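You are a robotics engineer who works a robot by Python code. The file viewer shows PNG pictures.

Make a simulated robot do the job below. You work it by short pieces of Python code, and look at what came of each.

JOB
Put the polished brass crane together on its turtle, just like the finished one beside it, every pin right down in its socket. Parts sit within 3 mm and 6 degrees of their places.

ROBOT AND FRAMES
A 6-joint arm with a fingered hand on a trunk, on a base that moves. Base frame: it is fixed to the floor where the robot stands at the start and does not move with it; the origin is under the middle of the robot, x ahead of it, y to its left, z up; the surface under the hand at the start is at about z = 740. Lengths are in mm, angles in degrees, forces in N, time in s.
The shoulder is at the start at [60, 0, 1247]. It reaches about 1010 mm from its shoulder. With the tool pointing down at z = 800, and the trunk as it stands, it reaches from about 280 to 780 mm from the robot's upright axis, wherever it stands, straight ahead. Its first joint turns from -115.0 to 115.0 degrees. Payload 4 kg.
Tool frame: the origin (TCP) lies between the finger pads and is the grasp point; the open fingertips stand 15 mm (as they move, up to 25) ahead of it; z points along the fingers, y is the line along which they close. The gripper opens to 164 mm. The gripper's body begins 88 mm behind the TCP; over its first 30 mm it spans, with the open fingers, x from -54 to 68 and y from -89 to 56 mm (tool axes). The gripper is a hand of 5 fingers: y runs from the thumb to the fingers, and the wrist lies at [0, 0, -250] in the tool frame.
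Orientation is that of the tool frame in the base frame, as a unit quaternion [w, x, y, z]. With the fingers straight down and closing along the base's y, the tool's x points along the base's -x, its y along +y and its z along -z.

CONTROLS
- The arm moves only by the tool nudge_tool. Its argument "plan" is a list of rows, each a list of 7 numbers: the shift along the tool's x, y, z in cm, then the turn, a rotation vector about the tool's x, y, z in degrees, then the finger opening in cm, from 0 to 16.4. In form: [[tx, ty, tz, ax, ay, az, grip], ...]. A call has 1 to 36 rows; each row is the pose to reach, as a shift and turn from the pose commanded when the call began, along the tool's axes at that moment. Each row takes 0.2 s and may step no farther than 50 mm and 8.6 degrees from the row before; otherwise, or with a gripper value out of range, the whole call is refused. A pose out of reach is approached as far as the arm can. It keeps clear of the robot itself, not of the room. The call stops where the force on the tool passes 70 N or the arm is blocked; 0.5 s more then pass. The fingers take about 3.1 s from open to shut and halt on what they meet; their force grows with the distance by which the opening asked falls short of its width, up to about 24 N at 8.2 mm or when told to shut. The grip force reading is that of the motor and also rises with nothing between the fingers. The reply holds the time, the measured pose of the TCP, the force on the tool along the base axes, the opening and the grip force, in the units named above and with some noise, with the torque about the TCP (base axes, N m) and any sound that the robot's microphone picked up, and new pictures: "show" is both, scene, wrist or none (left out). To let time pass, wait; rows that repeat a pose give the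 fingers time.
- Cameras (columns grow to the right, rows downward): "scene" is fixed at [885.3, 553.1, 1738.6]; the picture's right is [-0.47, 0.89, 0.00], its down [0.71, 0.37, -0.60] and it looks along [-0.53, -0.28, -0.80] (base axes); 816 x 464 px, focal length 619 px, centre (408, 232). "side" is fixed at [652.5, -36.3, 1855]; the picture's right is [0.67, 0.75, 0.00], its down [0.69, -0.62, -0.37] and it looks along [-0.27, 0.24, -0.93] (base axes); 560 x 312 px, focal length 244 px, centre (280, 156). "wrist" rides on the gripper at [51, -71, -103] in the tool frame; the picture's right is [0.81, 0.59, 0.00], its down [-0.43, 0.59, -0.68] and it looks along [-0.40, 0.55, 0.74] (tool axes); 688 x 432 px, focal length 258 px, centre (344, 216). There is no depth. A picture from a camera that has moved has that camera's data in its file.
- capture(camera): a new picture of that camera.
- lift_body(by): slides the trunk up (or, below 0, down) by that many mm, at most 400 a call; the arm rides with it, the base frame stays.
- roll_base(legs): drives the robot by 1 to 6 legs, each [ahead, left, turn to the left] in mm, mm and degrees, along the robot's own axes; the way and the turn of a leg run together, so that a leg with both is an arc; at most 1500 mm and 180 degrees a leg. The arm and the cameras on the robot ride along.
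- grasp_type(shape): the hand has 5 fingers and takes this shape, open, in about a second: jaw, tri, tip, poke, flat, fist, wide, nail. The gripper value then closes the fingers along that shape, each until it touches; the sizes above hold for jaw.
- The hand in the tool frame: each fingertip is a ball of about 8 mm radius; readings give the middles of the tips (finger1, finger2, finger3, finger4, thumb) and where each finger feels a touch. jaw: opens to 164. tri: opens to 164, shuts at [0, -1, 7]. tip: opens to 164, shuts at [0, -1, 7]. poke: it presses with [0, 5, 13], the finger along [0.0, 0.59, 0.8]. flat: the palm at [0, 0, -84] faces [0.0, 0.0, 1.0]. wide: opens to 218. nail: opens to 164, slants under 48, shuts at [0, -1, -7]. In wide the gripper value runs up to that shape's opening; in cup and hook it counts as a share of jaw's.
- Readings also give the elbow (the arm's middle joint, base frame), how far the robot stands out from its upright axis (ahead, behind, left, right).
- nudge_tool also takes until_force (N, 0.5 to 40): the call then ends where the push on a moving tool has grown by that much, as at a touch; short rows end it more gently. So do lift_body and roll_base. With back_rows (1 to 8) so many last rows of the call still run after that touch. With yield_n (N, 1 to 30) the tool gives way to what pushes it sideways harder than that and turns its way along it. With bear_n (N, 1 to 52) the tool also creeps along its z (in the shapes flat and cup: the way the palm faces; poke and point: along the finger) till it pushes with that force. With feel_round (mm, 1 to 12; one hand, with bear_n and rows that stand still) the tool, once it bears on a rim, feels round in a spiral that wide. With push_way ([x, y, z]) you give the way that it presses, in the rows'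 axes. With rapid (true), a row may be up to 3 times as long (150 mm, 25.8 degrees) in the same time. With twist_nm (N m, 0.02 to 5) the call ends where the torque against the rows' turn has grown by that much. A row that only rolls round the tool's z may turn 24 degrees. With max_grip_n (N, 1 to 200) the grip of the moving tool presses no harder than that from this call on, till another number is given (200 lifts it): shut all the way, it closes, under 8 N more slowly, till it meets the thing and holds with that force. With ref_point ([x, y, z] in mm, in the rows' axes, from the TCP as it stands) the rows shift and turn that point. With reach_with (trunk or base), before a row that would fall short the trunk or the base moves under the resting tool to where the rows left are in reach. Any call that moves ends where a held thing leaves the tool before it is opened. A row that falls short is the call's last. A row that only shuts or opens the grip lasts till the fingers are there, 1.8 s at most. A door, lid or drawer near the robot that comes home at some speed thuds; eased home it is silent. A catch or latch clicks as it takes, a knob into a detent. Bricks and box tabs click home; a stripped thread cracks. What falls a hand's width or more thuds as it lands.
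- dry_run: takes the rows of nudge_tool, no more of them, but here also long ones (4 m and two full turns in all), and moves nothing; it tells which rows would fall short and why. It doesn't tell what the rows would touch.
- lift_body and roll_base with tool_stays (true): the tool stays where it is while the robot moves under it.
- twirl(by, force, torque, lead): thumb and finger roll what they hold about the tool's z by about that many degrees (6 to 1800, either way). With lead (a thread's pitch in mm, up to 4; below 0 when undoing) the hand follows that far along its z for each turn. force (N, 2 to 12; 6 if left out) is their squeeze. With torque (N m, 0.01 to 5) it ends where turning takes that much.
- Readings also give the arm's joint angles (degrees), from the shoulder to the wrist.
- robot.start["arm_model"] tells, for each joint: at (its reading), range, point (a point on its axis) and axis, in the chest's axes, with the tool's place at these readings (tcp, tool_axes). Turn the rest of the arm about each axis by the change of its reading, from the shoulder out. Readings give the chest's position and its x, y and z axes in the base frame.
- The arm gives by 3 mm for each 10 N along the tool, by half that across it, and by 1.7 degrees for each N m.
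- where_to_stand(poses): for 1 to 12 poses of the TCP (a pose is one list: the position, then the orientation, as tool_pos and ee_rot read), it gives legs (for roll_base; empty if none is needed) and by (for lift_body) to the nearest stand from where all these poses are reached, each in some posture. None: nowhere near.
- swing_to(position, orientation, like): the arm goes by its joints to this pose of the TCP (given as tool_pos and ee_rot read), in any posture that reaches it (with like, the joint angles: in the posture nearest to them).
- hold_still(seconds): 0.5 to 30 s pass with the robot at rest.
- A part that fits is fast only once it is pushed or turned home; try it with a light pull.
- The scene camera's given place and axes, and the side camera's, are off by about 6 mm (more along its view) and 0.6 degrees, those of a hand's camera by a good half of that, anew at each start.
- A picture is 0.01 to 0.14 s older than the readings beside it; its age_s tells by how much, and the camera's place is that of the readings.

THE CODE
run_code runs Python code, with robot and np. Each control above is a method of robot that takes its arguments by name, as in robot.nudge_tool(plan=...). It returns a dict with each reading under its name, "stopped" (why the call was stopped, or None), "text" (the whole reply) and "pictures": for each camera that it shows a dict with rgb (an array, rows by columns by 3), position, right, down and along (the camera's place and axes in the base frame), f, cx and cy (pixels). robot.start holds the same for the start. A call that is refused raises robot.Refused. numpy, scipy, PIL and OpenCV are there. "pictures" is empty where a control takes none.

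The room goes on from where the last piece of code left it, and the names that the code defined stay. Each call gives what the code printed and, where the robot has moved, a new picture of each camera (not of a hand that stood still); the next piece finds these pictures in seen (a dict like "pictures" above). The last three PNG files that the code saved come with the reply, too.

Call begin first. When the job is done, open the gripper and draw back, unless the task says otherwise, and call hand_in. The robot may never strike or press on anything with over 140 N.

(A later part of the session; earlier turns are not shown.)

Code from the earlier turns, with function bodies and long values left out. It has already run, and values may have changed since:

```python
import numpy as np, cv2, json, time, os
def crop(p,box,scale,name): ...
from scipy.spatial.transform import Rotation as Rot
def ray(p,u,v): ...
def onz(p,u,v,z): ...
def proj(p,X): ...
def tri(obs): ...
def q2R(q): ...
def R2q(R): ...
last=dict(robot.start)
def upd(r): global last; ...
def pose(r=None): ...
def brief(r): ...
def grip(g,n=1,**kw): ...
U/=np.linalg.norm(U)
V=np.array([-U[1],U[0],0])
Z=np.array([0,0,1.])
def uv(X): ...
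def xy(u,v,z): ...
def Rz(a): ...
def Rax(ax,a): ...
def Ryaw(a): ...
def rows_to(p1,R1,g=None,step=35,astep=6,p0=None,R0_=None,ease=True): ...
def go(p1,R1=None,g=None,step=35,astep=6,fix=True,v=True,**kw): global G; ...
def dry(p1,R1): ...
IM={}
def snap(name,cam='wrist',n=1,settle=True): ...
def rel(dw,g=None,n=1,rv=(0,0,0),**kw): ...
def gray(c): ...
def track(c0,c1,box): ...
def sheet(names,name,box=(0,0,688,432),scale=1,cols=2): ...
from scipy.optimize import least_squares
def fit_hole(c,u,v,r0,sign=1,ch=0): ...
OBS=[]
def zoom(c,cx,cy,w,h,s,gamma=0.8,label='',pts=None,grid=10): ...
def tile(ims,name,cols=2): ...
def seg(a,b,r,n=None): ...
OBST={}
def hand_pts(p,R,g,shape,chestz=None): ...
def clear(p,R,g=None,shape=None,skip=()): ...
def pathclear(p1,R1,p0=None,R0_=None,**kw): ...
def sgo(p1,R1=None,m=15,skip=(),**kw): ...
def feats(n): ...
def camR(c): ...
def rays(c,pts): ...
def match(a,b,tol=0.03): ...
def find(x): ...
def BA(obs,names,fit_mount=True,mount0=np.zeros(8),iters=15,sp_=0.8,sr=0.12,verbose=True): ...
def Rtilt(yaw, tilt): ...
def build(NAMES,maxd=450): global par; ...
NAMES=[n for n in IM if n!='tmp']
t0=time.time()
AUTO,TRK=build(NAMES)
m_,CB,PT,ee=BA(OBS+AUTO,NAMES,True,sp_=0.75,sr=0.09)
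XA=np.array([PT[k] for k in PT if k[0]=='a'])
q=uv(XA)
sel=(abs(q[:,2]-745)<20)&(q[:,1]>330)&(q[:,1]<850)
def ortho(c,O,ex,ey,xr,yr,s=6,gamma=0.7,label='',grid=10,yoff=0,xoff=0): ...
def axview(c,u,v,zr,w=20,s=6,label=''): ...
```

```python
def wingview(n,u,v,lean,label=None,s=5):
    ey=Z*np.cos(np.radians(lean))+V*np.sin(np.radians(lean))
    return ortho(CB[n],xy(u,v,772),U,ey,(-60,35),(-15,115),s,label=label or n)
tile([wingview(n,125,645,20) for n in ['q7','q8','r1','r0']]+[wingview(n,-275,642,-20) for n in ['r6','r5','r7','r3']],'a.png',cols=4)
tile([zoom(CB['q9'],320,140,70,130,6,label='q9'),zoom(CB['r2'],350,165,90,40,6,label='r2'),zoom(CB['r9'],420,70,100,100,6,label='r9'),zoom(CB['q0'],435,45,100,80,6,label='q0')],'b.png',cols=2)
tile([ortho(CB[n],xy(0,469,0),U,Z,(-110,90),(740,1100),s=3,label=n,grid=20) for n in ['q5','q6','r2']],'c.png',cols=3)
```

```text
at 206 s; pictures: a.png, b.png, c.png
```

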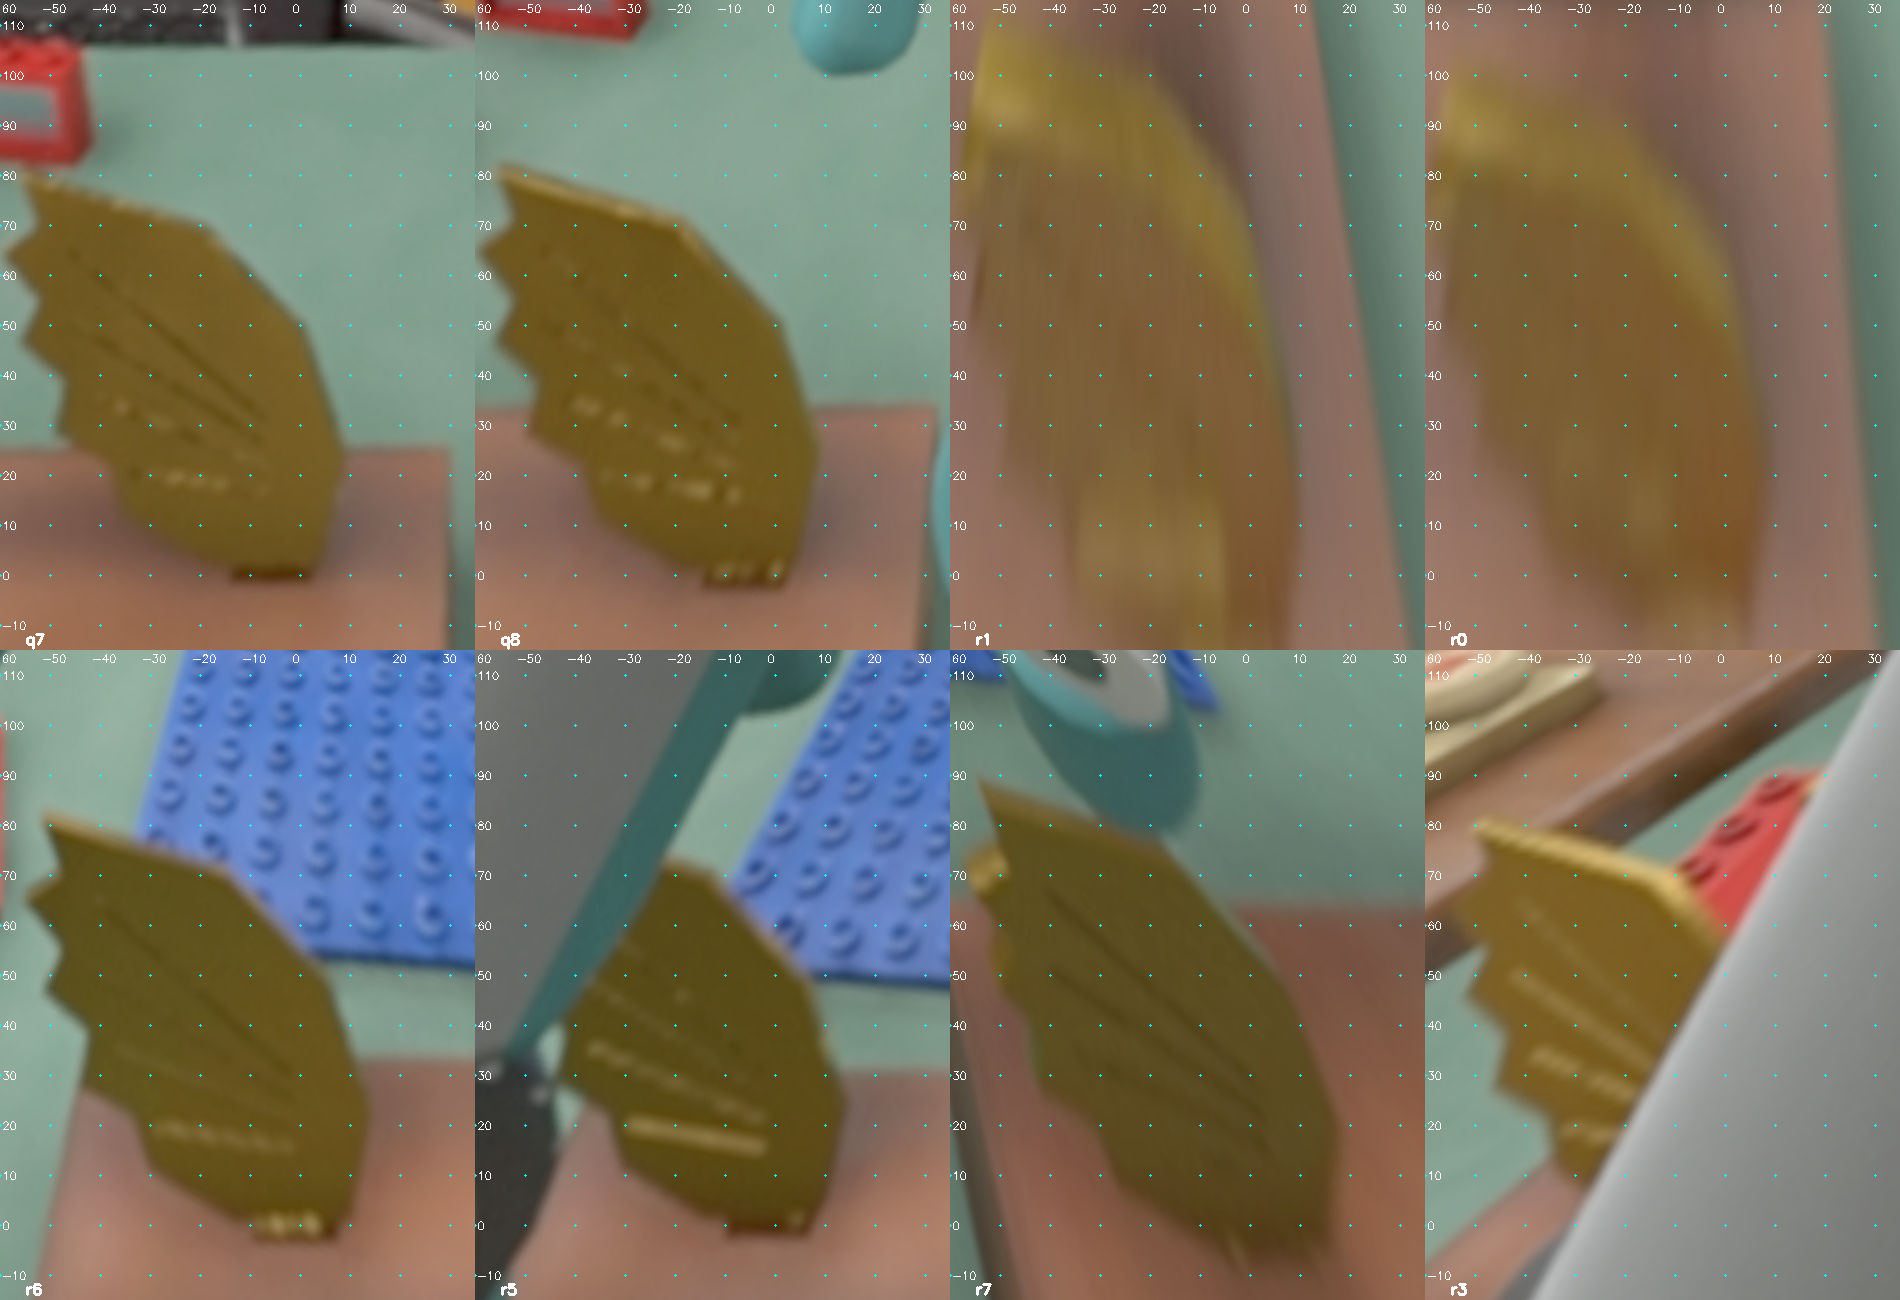

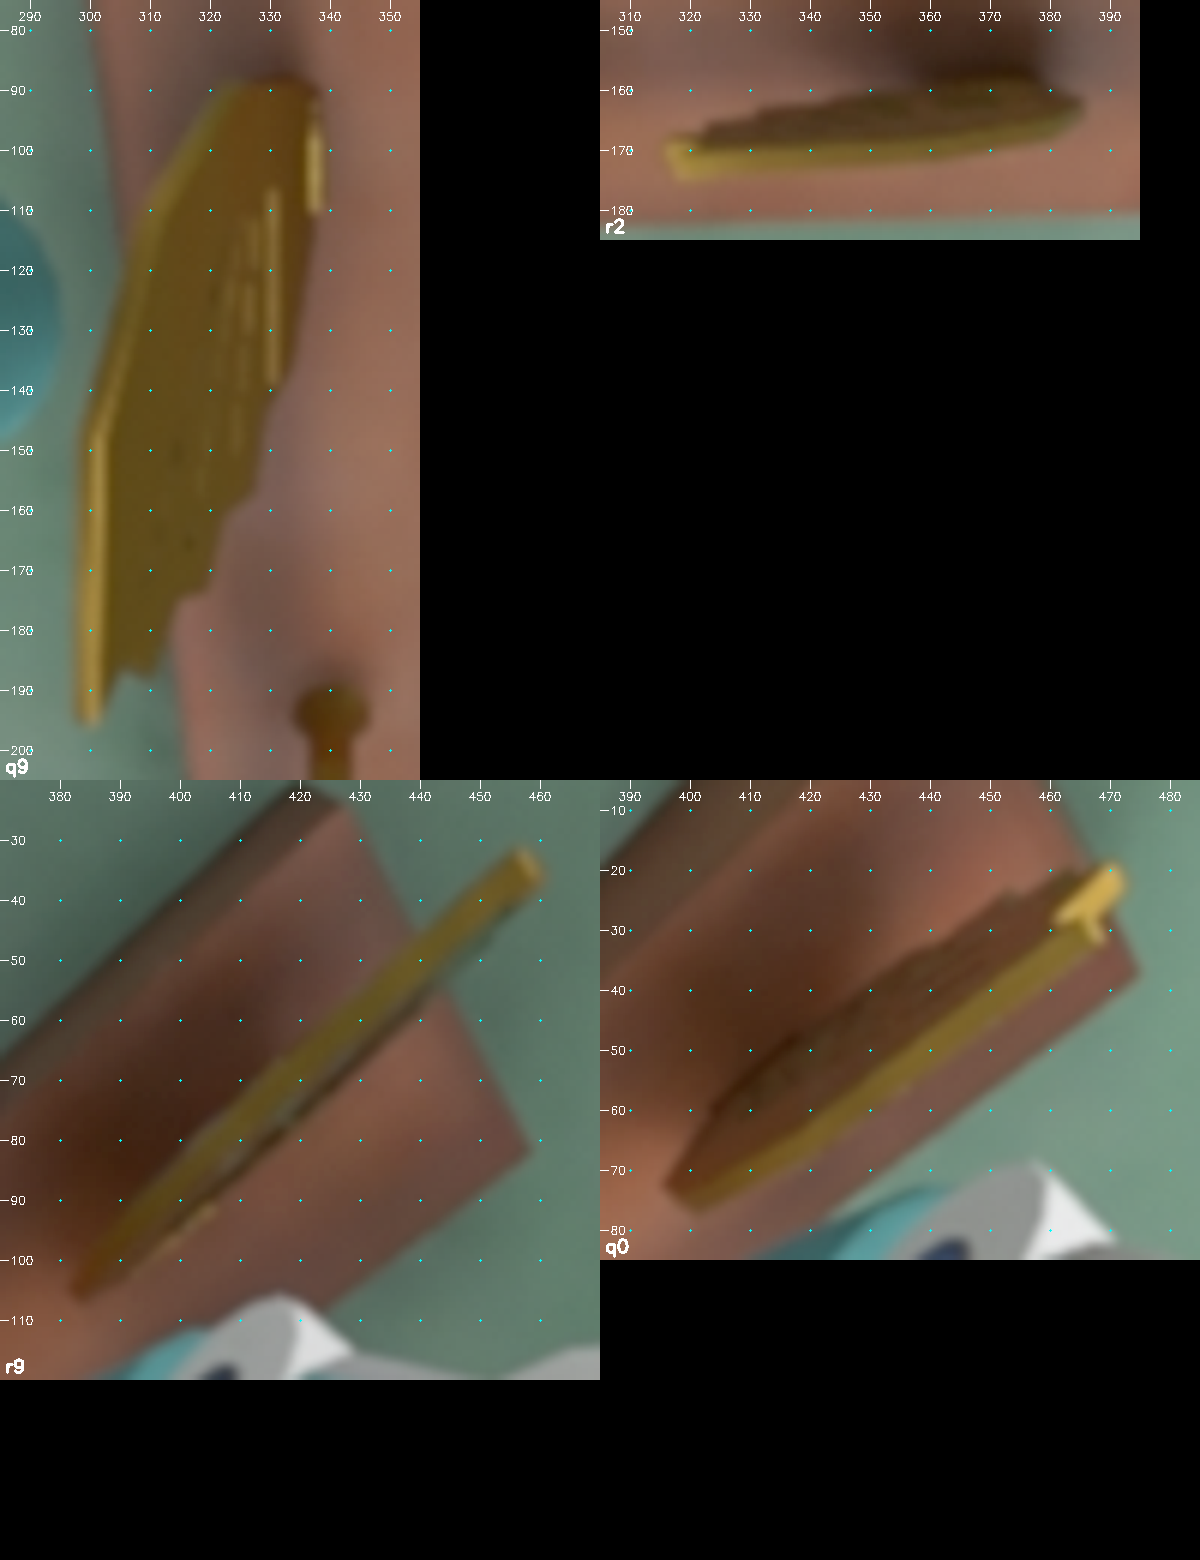

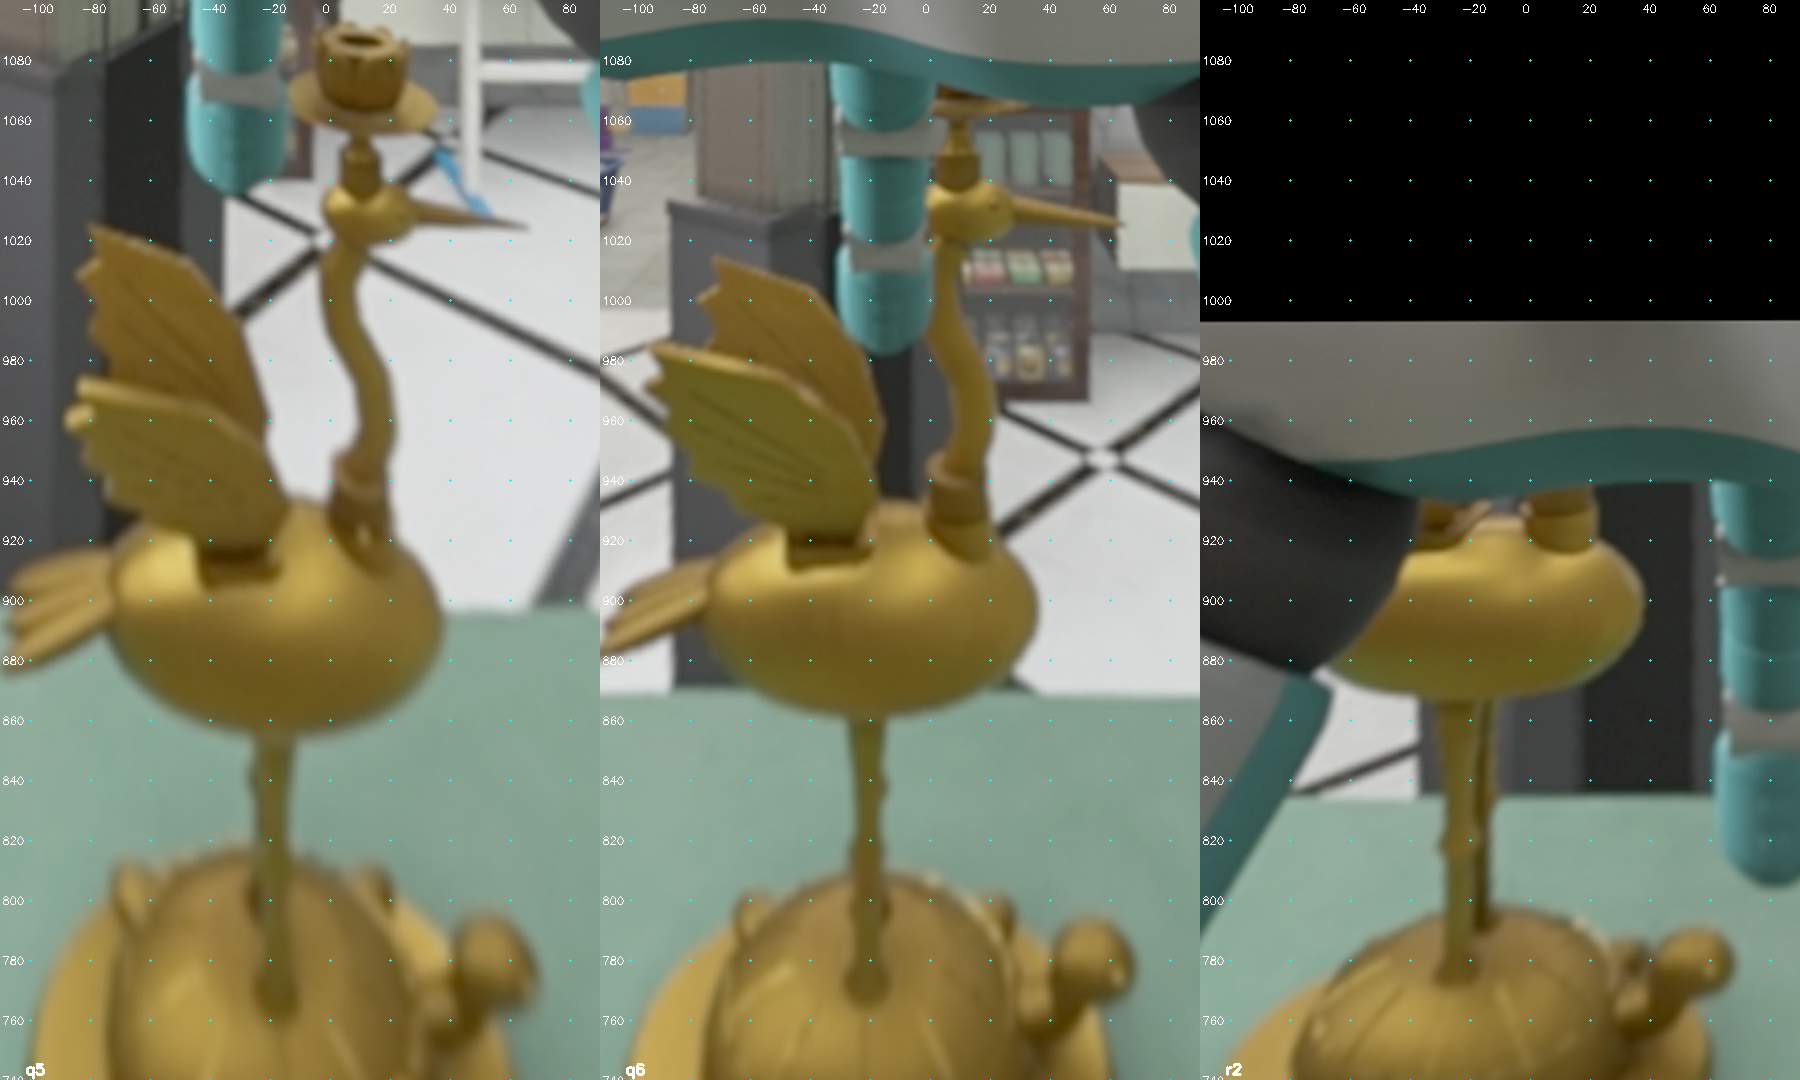

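```python
MOUNT=m_.copy()
def cal(c):
    R=camR(c); c=dict(c); C=c['position']+R@MOUNT[:3]; R=R@Rot.from_rotvec(MOUNT[3:6],degrees=True).as_matrix()
    c.update(position=C,right=R[:,0],down=R[:,1],along=R[:,2]); return c
# camera in the tool frame (mean over views)
Tp=np.mean([IM[n]['tR'].T@(cal(IM[n])['position']-IM[n]['tp']) for n in NAMES],0)
TR=Rot.from_matrix([IM[n]['tR'].T@camR(cal(IM[n])) for n in NAMES]).mean().as_matrix()
print(Tp,TR)
def toolcam(c):
    return dict(rgb=c['rgb'],position=Tp,right=TR[:,0],down=TR[:,1],along=TR[:,2],f=257.6,cx=344.,cy=216.)
def wing_obst(u,v,z,lean):
    ey=Z*np.cos(np.radians(lean))+V*np.sin(np.radians(lean)); O=xy(u,v,z)
    return np.vstack([seg(O+U*a+ey*b,O+U*c_+ey*d,3) for a,b,c_,d in [(8,0,14,24),(14,24,6,51),(6,51,-13,70),(-13,70,-50,80),(-50,80,-53,64),(-53,64,-43,28),(-43,28,-8,0),(0,0,-50,80),(0,0,-13,70),(0,0,-50,47)]])
OBST['legA']=seg(xy(14.6,644.4,772),xy(14.6,644.4,880),7.5)
OBST['legB']=seg(xy(-210.2,643,772),xy(-210.2,643,880),7.5)
OBST['neck']=np.vstack([seg(xy(-155,643,772),xy(-155,643,878),14),seg(xy(-155,643,872),xy(-100,643,867),4)])
OBST['cup']=np.vstack([seg(xy(-50,644,789),xy(-50,644,790),25),seg(xy(-50,644,790),xy(-50,644,800),16)])
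OBST['wingA']=wing_obst(119.5,645,772,20); OBST['wingB']=wing_obst(-275.5,642,772,-20)
OBST['rack']=np.vstack([seg(xy(-315,v,757),xy(145,v,757),15) for v in (630,643,656)])
OBST['ref']=np.vstack([seg(xy(-19,469,760),xy(-19,469,880),20),seg(xy(-85,469,897),xy(10,469,897),29),seg(xy(11,469,900),xy(11,469,1040),16),seg(xy(11,469,1062),xy(11,469,1070),25),seg(xy(15,469,1030),xy(66,469,1025),5),
   wing_obst(-30,479,926,20),wing_obst(-30,459,926,-20),seg(xy(-40,469,745),xy(0,469,745),55),seg(xy(55,469,780),xy(40,469,770),14)])
sgo(xy(40,660,980),Ryaw(90),g=40); sgo(xy(60,665,1000),Ryaw(-40),astep=8); sgo(xy(30,660,990),Ryaw(-170),astep=8)
for yaw in [-90,-120,-150,-180,-200]: print(yaw,clear(xy(14.6,644.4,865),Ryaw(yaw),40,'tri'))
print(clear(*pose(),164,'tri'))
```

```text
[  54.52  -70.96 -105.76] [[ 0.81 -0.44 -0.4 ]
 [ 0.59  0.59  0.55]
 [-0.   -0.68  0.73]]
at uv [ 39.6  659.69 981.  ] err [-0.51 -0.03  1.  ] ang 0.16 F [0.7, 0.6, 0.6] gap 44.8 J [-55.8, 63.7, 0.0, 76.6, 0.2, 39.5, -124.3]
at uv [ 60.38 666.26 998.7 ] err [ 1.03  0.81 -1.3 ] ang 0.17 F [-0.1, 0.0, 1.2] gap 40.7 J [-54.1, 62.1, 0.0, 76.4, -0.3, 41.3, 4.2]
at uv [ 29.74 659.15 990.8 ] err [-0.7  -0.55  0.8 ] ang 0.33 F [-0.3, 0.7, -0.1] gap 40.7 J [-56.8, 62.6, 0.0, 77.0, 0.1, 40.5, 136.7]
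-90 {'ref': 38, 'card': 163, 'legA': 11, 'legB': 129, 'neck': 61, 'cup': 46, 'wingA': 28, 'wingB': 202, 'rack': 76, 'table': 108}
-120 {'ref': 25, 'card': 168, 'legA': 11, 'legB': 147, 'neck': 57, 'cup': 42, 'wingA': 24, 'wingB': 233, 'rack': 76, 'table': 108}
-150 {'ref': 53, 'card': 161, 'legA': 11, 'legB': 150, 'neck': 64, 'cup': 44, 'wingA': 24, 'wingB': 208, 'rack': 76, 'table': 108}
-180 {'ref': 82, 'card': 141, 'legA': 11, 'legB': 99, 'neck': 20, 'cup': 52, 'wingA': 34, 'wingB': 167, 'rack': 76, 'table': 108}
-200 {'ref': 82, 'card': 108, 'legA': 11, 'legB': 90, 'neck': -2, 'cup': 56, 'wingA': 42, 'wingB': 164, 'rack': 76, 'table': 108}
{'ref': 81, 'card': 135, 'legA': 114, 'legB': 168, 'neck': 127, 'cup': 174, 'wingA': 134, 'wingB': 253, 'rack': 202, 'table': 234}
at 216 s; pictures: scene, wrist, side
```

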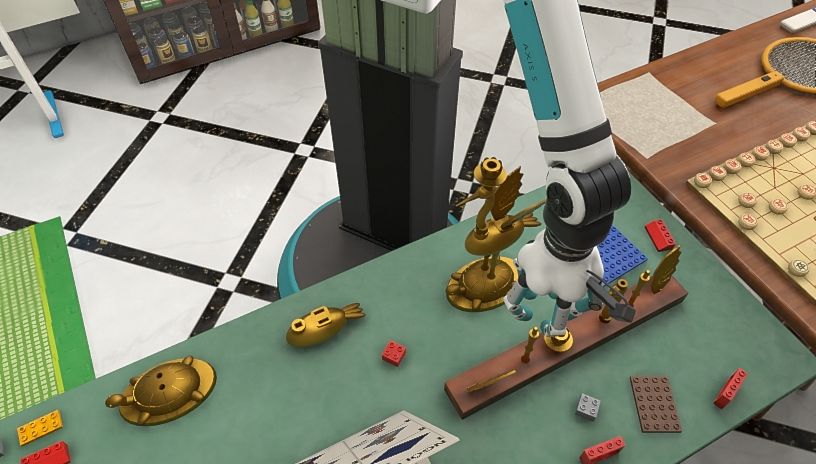

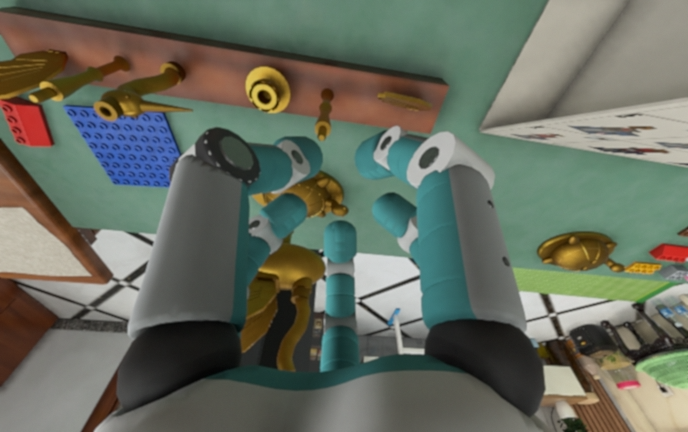

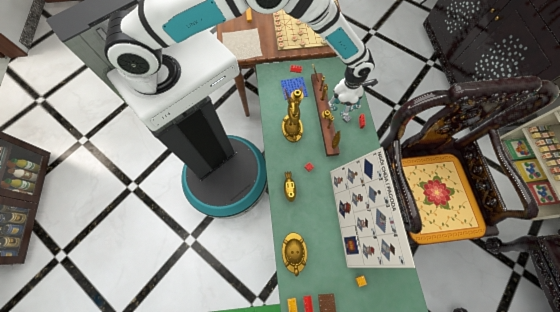

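```python
r=upd(robot.grasp_type(shape='tri')); G=36; grip(36,3)
LA=xy(14.6,644.4,0)
sgo(LA+Z*915,Ryaw(-165),m=8)
sgo(LA+Z*865,Ryaw(-165),m=5,step=12,until_force=4)
c=cal(snap('gA',n=2)); brief(last); print(last['fingertips'])
pts=proj(c,[LA+Z*z for z in (775,817,868,886)])
tile([zoom(c,344,170,150,160,6,pts=pts)],'a.png',cols=1)
```

```text
at uv [ 14.43 644.57 915.1 ] err [-0.05  0.23  0.1 ] ang 0.06 F [-0.1, 0.1, -0.6] gap 36.6 J [-58.3, 70.7, 0.0, 74.6, -0.1, 34.6, 133.3]
at uv [ 15.83 643.96 864.2 ] err [ 0.75 -1.07 -0.8 ] ang 0.06 F [-0.5, -0.1, 0.0] gap 36.6 J [-58.3, 77.9, 0.0, 68.9, 0.0, 33.1, 133.3]
t 224.5 pos [381.4, 519.0, 864.3] q [0.0, 0.991, 0.131, 0.0] F [0.1, 0.0, -1.0] T [0.0, 0.0, -0.03] gap 36.6 gf 0.1 stop None
[[112.8, -36.6, -10.2], [14.9, 21.3, 5.5], [-15.3, 20.9, 5.9], [-113.4, -37.1, -10.3], [0.2, -25.6, 6.5]]
at 224 s; pictures: scene, wrist, side, a.png
```

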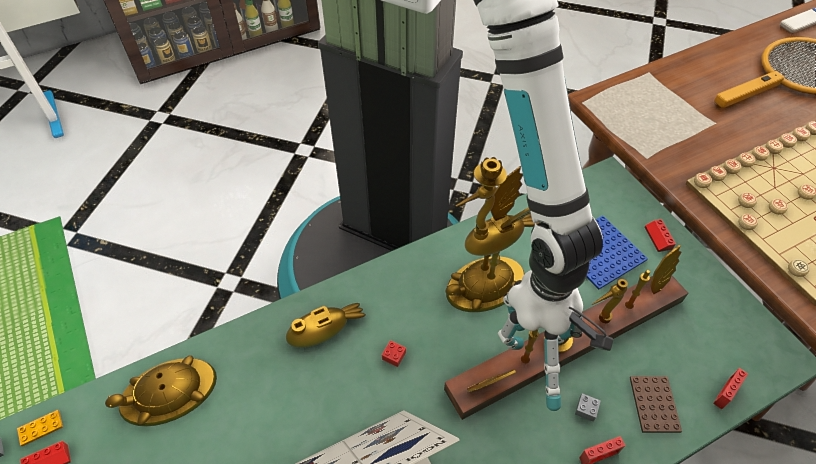

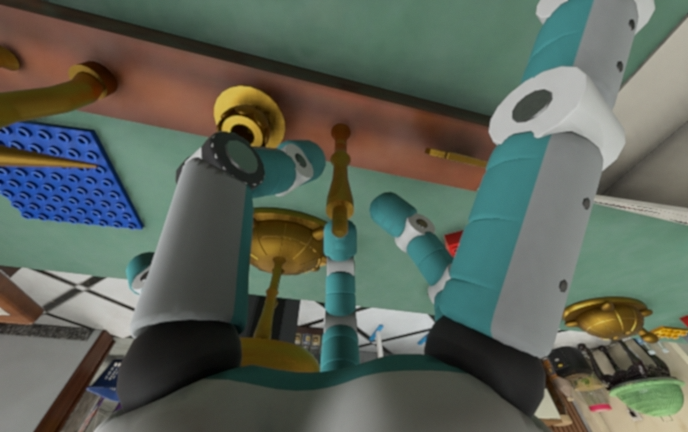

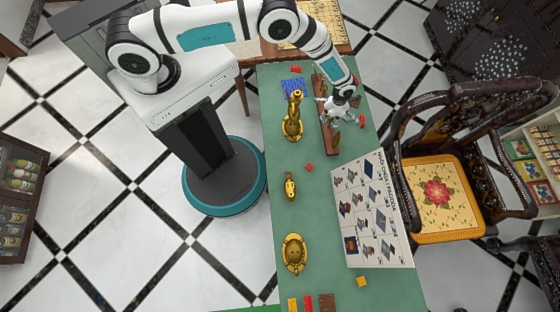

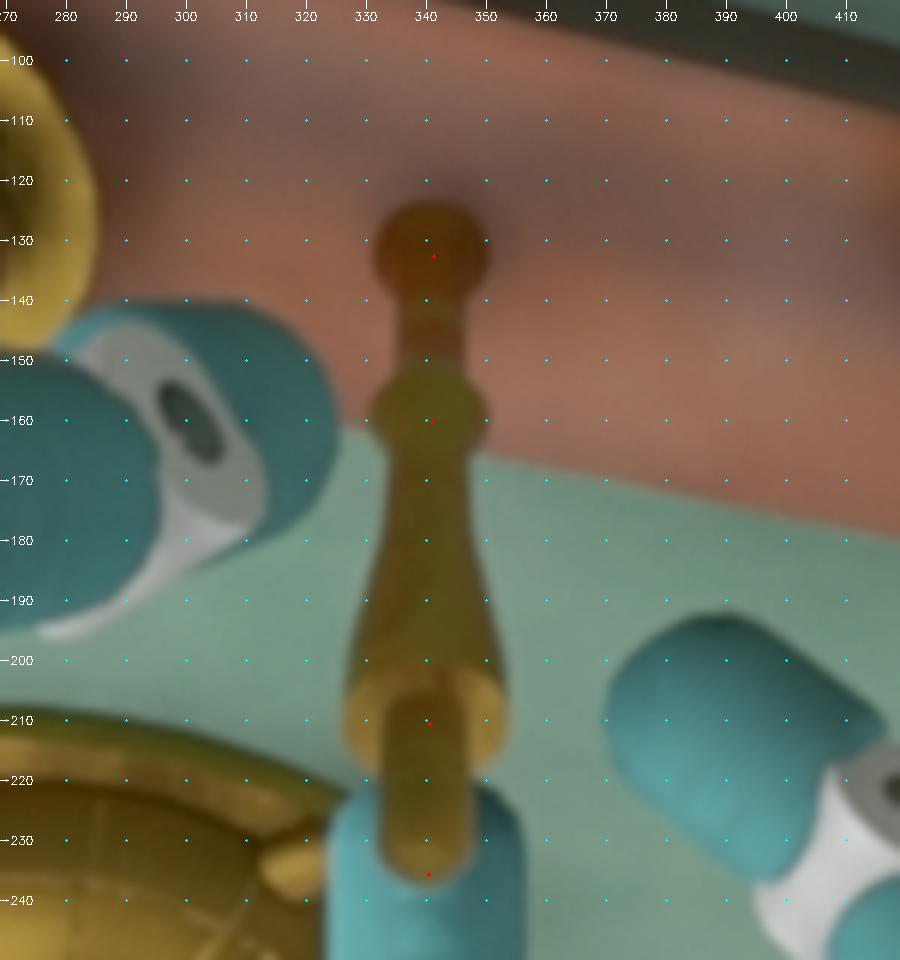

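```python
r=grip(22,2); G=0; r=grip(0,3,max_grip_n=14); print(r['text'])
c=cal(snap('gA1',n=2))
pts=proj(c,[LA+Z*z for z in (775,817,868,886)])
tile([zoom(c,344,170,150,160,6,pts=pts)],'a.png',cols=1)
```

```text
t: 227.3
tool_pos: [381.3, 518.9, 864.0]
ee_rot: [0.0, 0.991, 0.131, 0.0]
force: [-0.2, 0.8, -0.6]
mean force: [-0.02, 0.17, 0.14]
wrist_torque: [0.01, 0.02, 0.0]
finger_gap: 10.7
grasp_force: 14.1
shape: tri
fingertips: [[99.9, -32.5, -0.1], [8.2, 10.4, 5.8], [-7.4, 11.5, 5.8], [-100.5, -31.9, -0.3], [-0.4, -12.5, 5.4]]
touch: [-, [4.2, 7.0, 5.0], [-3.9, 6.0, 6.2], -, [-0.3, -7.2, 4.4]]
joint angles: [-58.3, 77.9, 0.0, 68.9, 0.0, 33.0, 133.3]
elbow: [243.8, 299.8, 1434.5]
joints allow a turn about the tool's z of: [40.0, -300.0]
trunk travel left (down, up): [-925.0, 65.0]
robot x, y, heading: [1.6, -0.4, 0.2]
stands out: [483.0, 308.0, 628.0, 308.0]
chest position: [1.7, 4.2, 1398.5]
chest axes: [[1.0, 0.0, -0.0011], [0.0, 1.0, -0.0032], [0.0011, 0.0032, 1.0]]
at 228 s; pictures: scene, wrist, side, a.png
```

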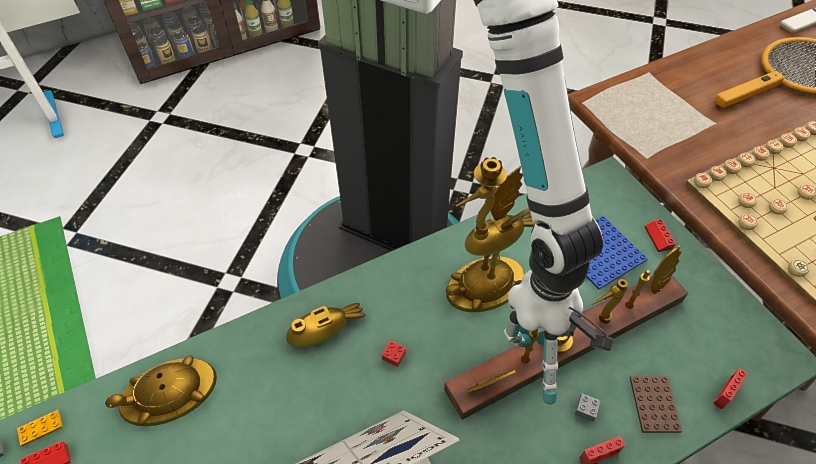

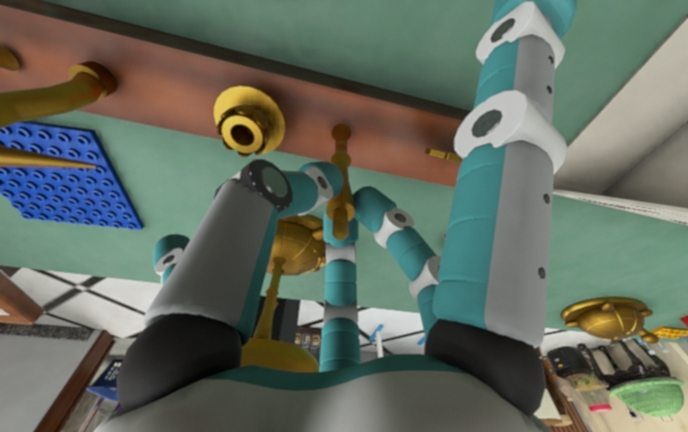

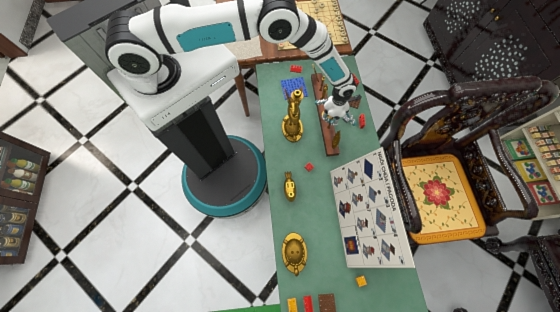

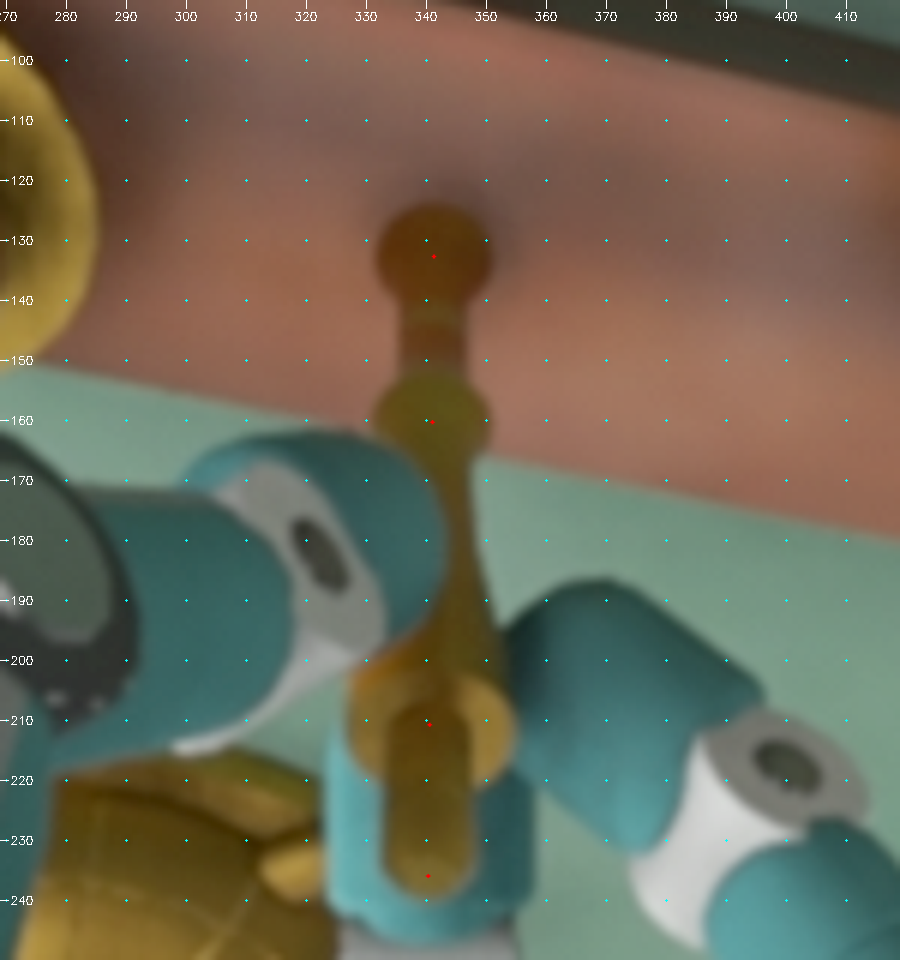

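```python
def line(dw,step=3,g=None,hold=0,**kw):
    p,R=pose(); d=R.T@np.array(dw,float); g=G if g is None else g
    n=max(1,int(np.ceil(np.linalg.norm(d)/step)))
    rows=[[*map(float,d*(i+1)/n/10),0,0,0,g/10] for i in range(n)]; rows+= [rows[-1]]*hold
    r=upd(robot.nudge_tool(plan=rows,**kw)); 
    if r['stopped']: print('STOP:',r['stopped'])
    return r
def mf(t=1.0):
    r=upd(robot.hold_still(seconds=t)); return np.array(r.get('mean force',r['force']))
print(mf(),list(last.keys()))
r=line((0,0,12),step=2,until_force=6); brief(r); print(mf())
c1=cal(snap('gA2',n=2))
r=line((0,0,30),step=3,until_force=6); brief(r); print(mf(2))
c2=cal(snap('gA3',n=2))
tile([zoom(c1,344,165,100,170,6),zoom(c2,344,165,100,170,6)],'a.png',cols=2)
```

```text
[0.04 0.26 0.11] ['stopped', 'text', 't', 'tool_pos', 'ee_rot', 'force', 'mean force', 'wrist_torque', 'finger_gap', 'grasp_force', 'shape', 'fingertips', 'touch', 'joint angles', 'elbow', 'trunk travel left (down, up)', 'robot x, y, heading', 'stands out', 'chest position', 'chest axes', 'pictures']
t 230.6 pos [380.0, 519.1, 876.4] q [-0.001, 0.991, 0.131, 0.001] F [-0.9, 0.9, -0.5] T [0.02, 0.01, 0.0] gap 10.4 gf 14.0 stop None
[ 0.    0.13 -0.68]
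t 234.6 pos [381.3, 520.7, 906.6] q [-0.001, 0.991, 0.131, 0.0] F [-0.3, -0.5, -0.5] T [0.01, 0.01, 0.01] gap 10.0 gf 14.0 stop None
[-0.1  -0.06 -0.77]
at 237 s; pictures: scene, wrist, side, a.png
```

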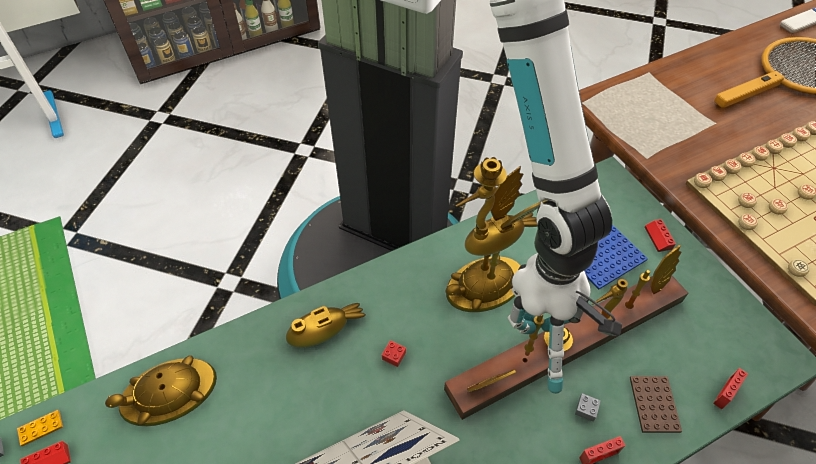

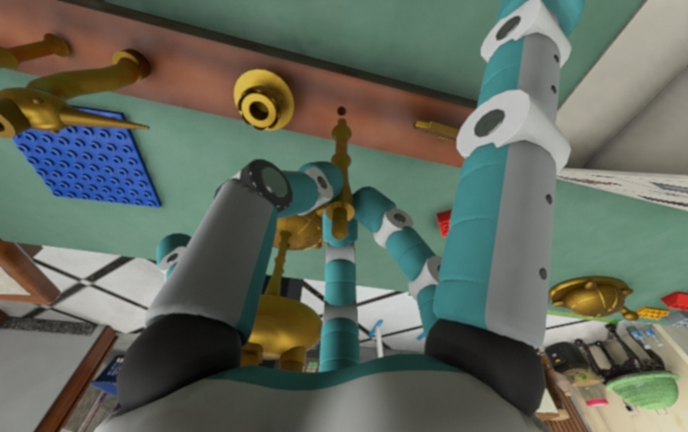

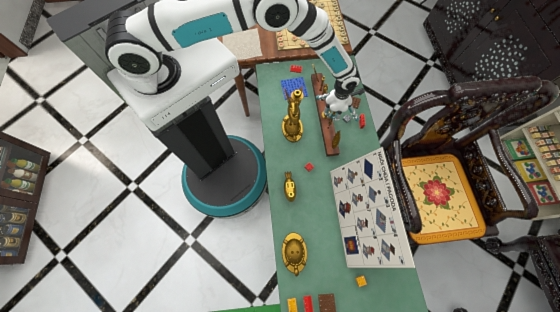

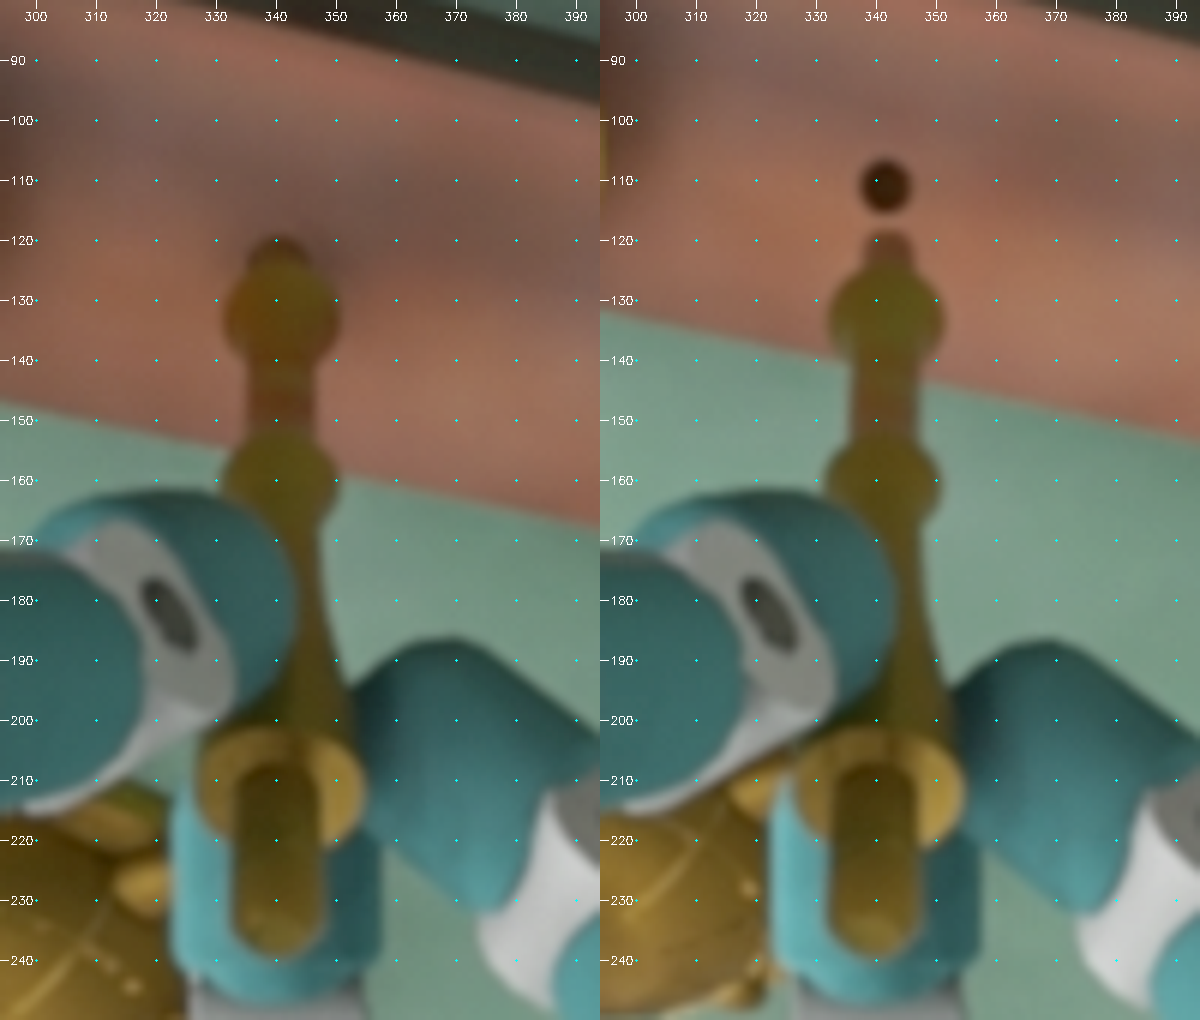

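```python
tc=toolcam(c2)
print(onz(tc,341.7,133.0,89.3),onz(tc,341.2,161.0,47.3),onz(tc,340.5,211.8,-3.7))
HELD=seg((0,0,-15),(0,0,106),7.5)
_hp=hand_pts
def hand_pts(p,R,g,shape,chestz=None):
    A=_hp(p,R,g,shape,chestz)
    if HELD is not None:
        B=HELD.copy(); B[:,:3]=p+B[:,:3]@R.T; A=np.vstack([A,B])
    return A
del OBST['legA']
OBST['body']=seg(xy(250,414,765),xy(330,414,765),30)
TH0=PT['th0'];TH1=PT['th1']
sgo(LA+Z*1010,step=20,m=8)
sgo(xy(200,570,1020),Ryaw(-120),step=25,astep=5)
sgo(xy(450,420,980),Ryaw(-90),step=25,astep=5)
sgo(TH0+Z*135,Ryaw(-90),step=20)
c=cal(snap('pA0',n=2))
tile([zoom(c,344,135,120,130,7,pts=proj(c,[TH0,TH1]))],'a.png',cols=1)
```

```text
[-0.15  1.09 89.3 ] [-0.5   1.31 47.3 ] [-0.81  1.62 -3.7 ]
at uv [  15.34  644.83 1010.7 ] err [ 0.85 -0.07  0.7 ] ang 0.16 F [0.5, -0.5, -0.1] gap 10.0 J [-58.3, 58.3, 0.0, 82.3, 0.0, 39.2, 133.3]
Traceback (most recent call last):
  File "code29", line 15, in <module>
    sgo(xy(200,570,1020),Ryaw(-120),step=25,astep=5)
    ~~~^^^^^^^^^^^^^^^^^^^^^^^^^^^^^^^^^^^^^^^^^^^^^
  File "code13", line 48, in sgo
    if min(c.values())<m: raise RuntimeError(f'too close {c}')
                          ^^^^^^^^^^^^^^^^^^^^^^^^^^^^^^^^^^^^
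RuntimeError: too close {'ref': 12, 'card': 105, 'legB': 180, 'neck': 110, 'cup': 100, 'wingA': 65, 'wingB': 263, 'rack': 125, 'body': 184, 'table': 157}
at 239 s; pictures: scene, wrist, side
```

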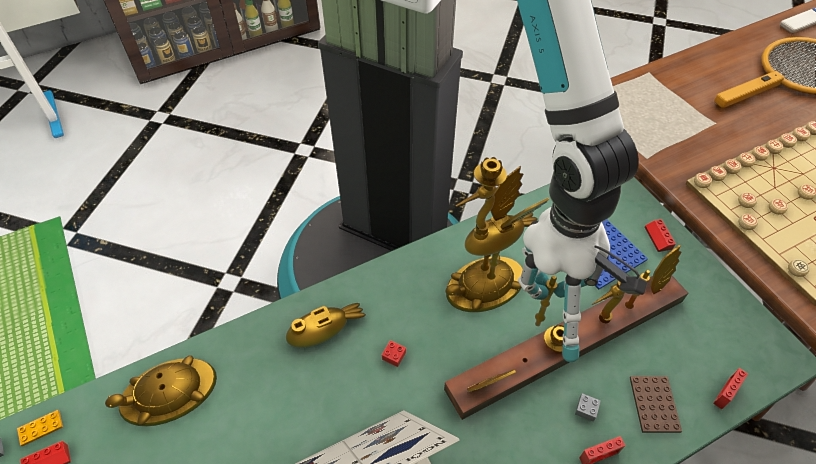

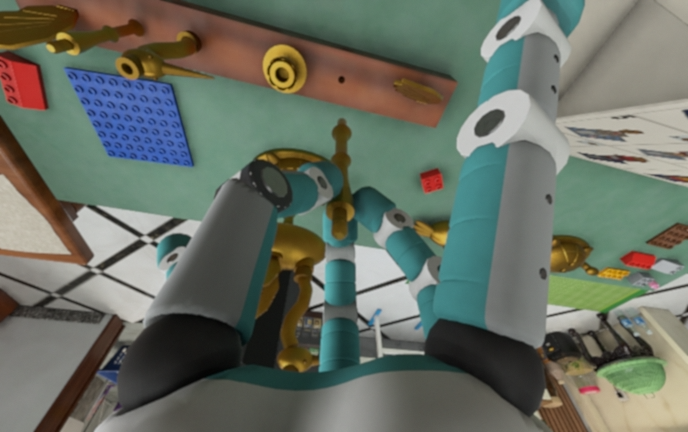

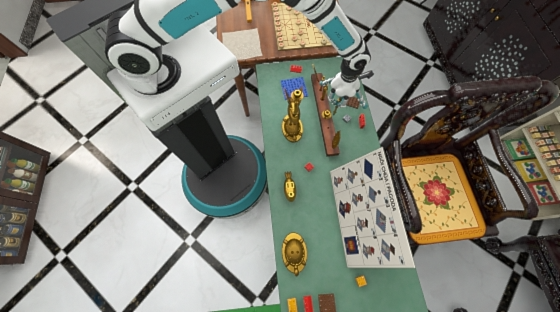

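```python
sgo(xy(60,660,1130),step=25,m=30)
sgo(xy(260,580,1130),Ryaw(-150),step=25,astep=5,m=30)
sgo(xy(480,420,1000),Ryaw(-90),step=25,astep=5,m=30)
sgo(TH0+Z*135,Ryaw(-90),step=20)
c=cal(snap('pA0',n=2))
tile([zoom(c,344,135,120,130,7,pts=proj(c,[TH0,TH1]))],'a.png',cols=1)
```

```text
at uv [  59.68  661.14 1129.3 ] err [ 0.39  1.11 -0.7 ] ang 0.11 F [-0.5, 0.2, -1.0] gap 10.0 J [-54.1, 47.2, 0.0, 82.3, 0.0, 50.3, 129.1]
at uv [ 260.45  576.6  1129.4 ] err [-1.57 -3.05 -0.6 ] ang 0.38 F [0.5, 1.4, 0.2] gap 10.9 J [-33.9, 41.4, 0.0, 92.8, 0.0, 45.9, 94.2]
at uv [ 480.4   419.48 1000.2 ] err [ 0.03 -0.65  0.2 ] ang 0.11 F [-0.3, -0.2, -1.3] gap 10.6 J [-7.0, 55.9, 0.0, 89.5, 0.1, 34.3, 6.9]
at uv [569.53 392.04 917.9 ] err [ 0.96  2.04 -0.18] ang 0.20 F [-0.7, -0.6, -1.0] gap 10.7 J [0.5, 72.7, 0.0, 69.3, 0.1, 37.7, -0.5]
at 250 s; pictures: scene, wrist, side, a.png
```

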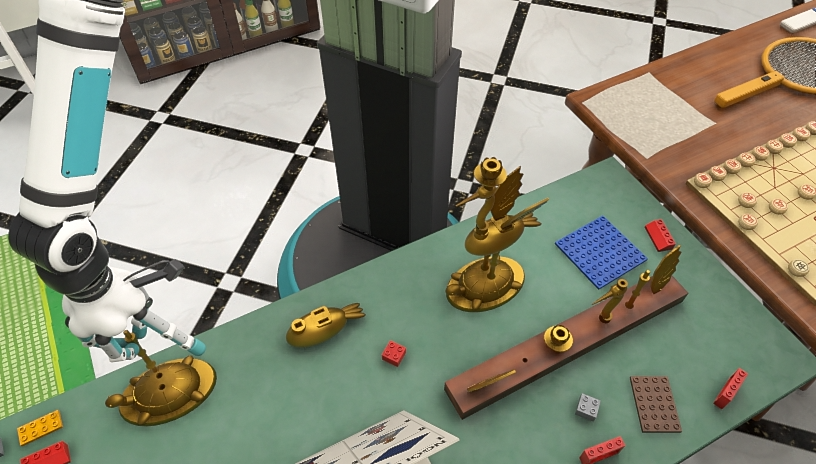

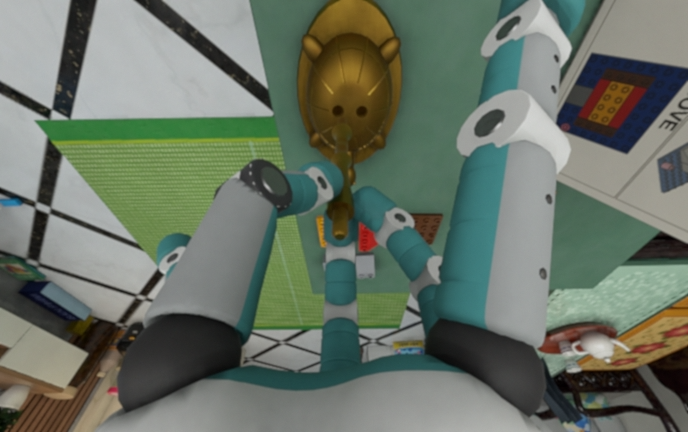

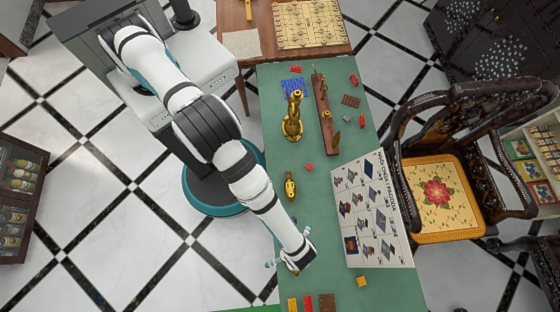

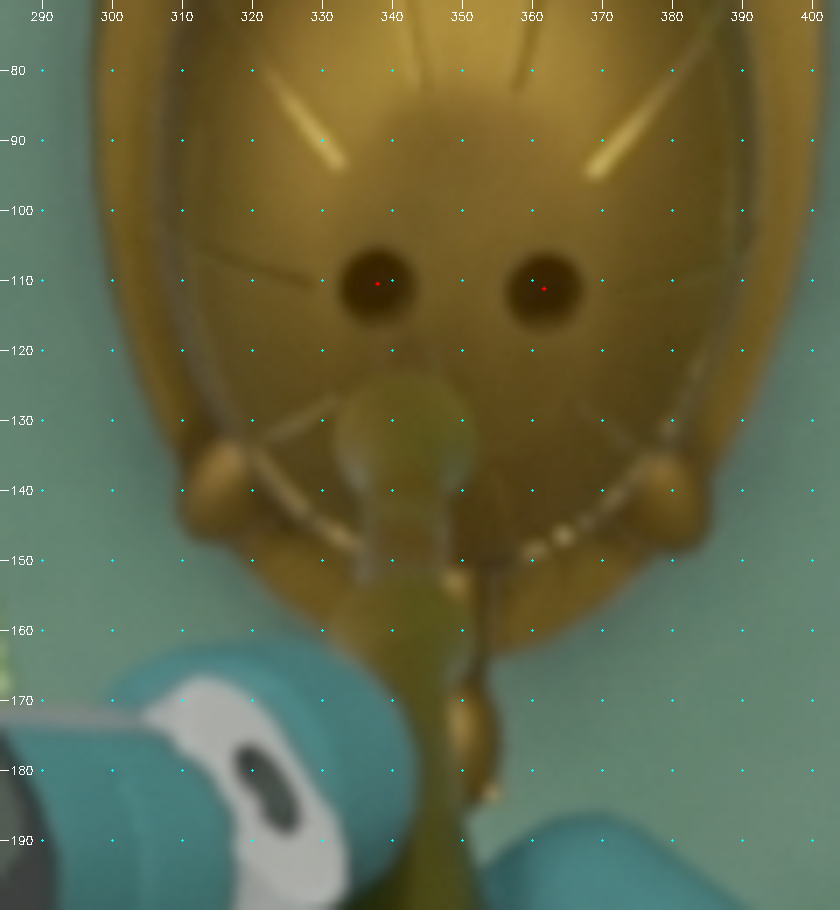

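```python
def relocate(c,pts,pix):
    # shift of the true hand against the reading, from points of known place seen at pix
    def f(d):
        cc=dict(c); cc['position']=c['position']+d
        return np.r_[((proj(cc,pts)-pix)/0.3).ravel(),d/0.7]
    return least_squares(f,np.zeros(3)).x
def holes_fix(name,which=(0,1)):
    c=cal(snap(name,n=2)); P_=np.array([[TH0,TH1][j] for j in which]); pp=proj(c,P_)
    r0=5*257.6/((P_[0]-c['position'])@c['along'])
    px=np.array([fit_hole(c,*p,r0)[0] for p in pp]); d=relocate(c,P_,px)
    return c,d,px
TIP=np.array([0,1.0,110])
c,d,px=holes_fix('pA1'); tip=c['tp']+d+c['tR']@TIP; print('d',d,'tip-hole',tip-TH0)
e=TH0+Z*12-tip; r=line(e,step=4)
c,d,px=holes_fix('pA2',(1,)); tip=c['tp']+d+c['tR']@TIP; print('d',d,'tip-hole',tip-TH0)
cc=dict(c); cc['position']=c['position']+d
tile([zoom(c,344,130,70,60,12,pts=proj(cc,[TH0,TH1,tip]))],'a.png',cols=1)
```

```text
d [-0.21  0.17 -0.14] tip-hole [ 2.12  2.66 24.98]
d [ 0.31 -0.39  0.18] tip-hole [ 0.84 -1.3  12.5 ]
at 252 s; pictures: scene, wrist, side, a.png
```

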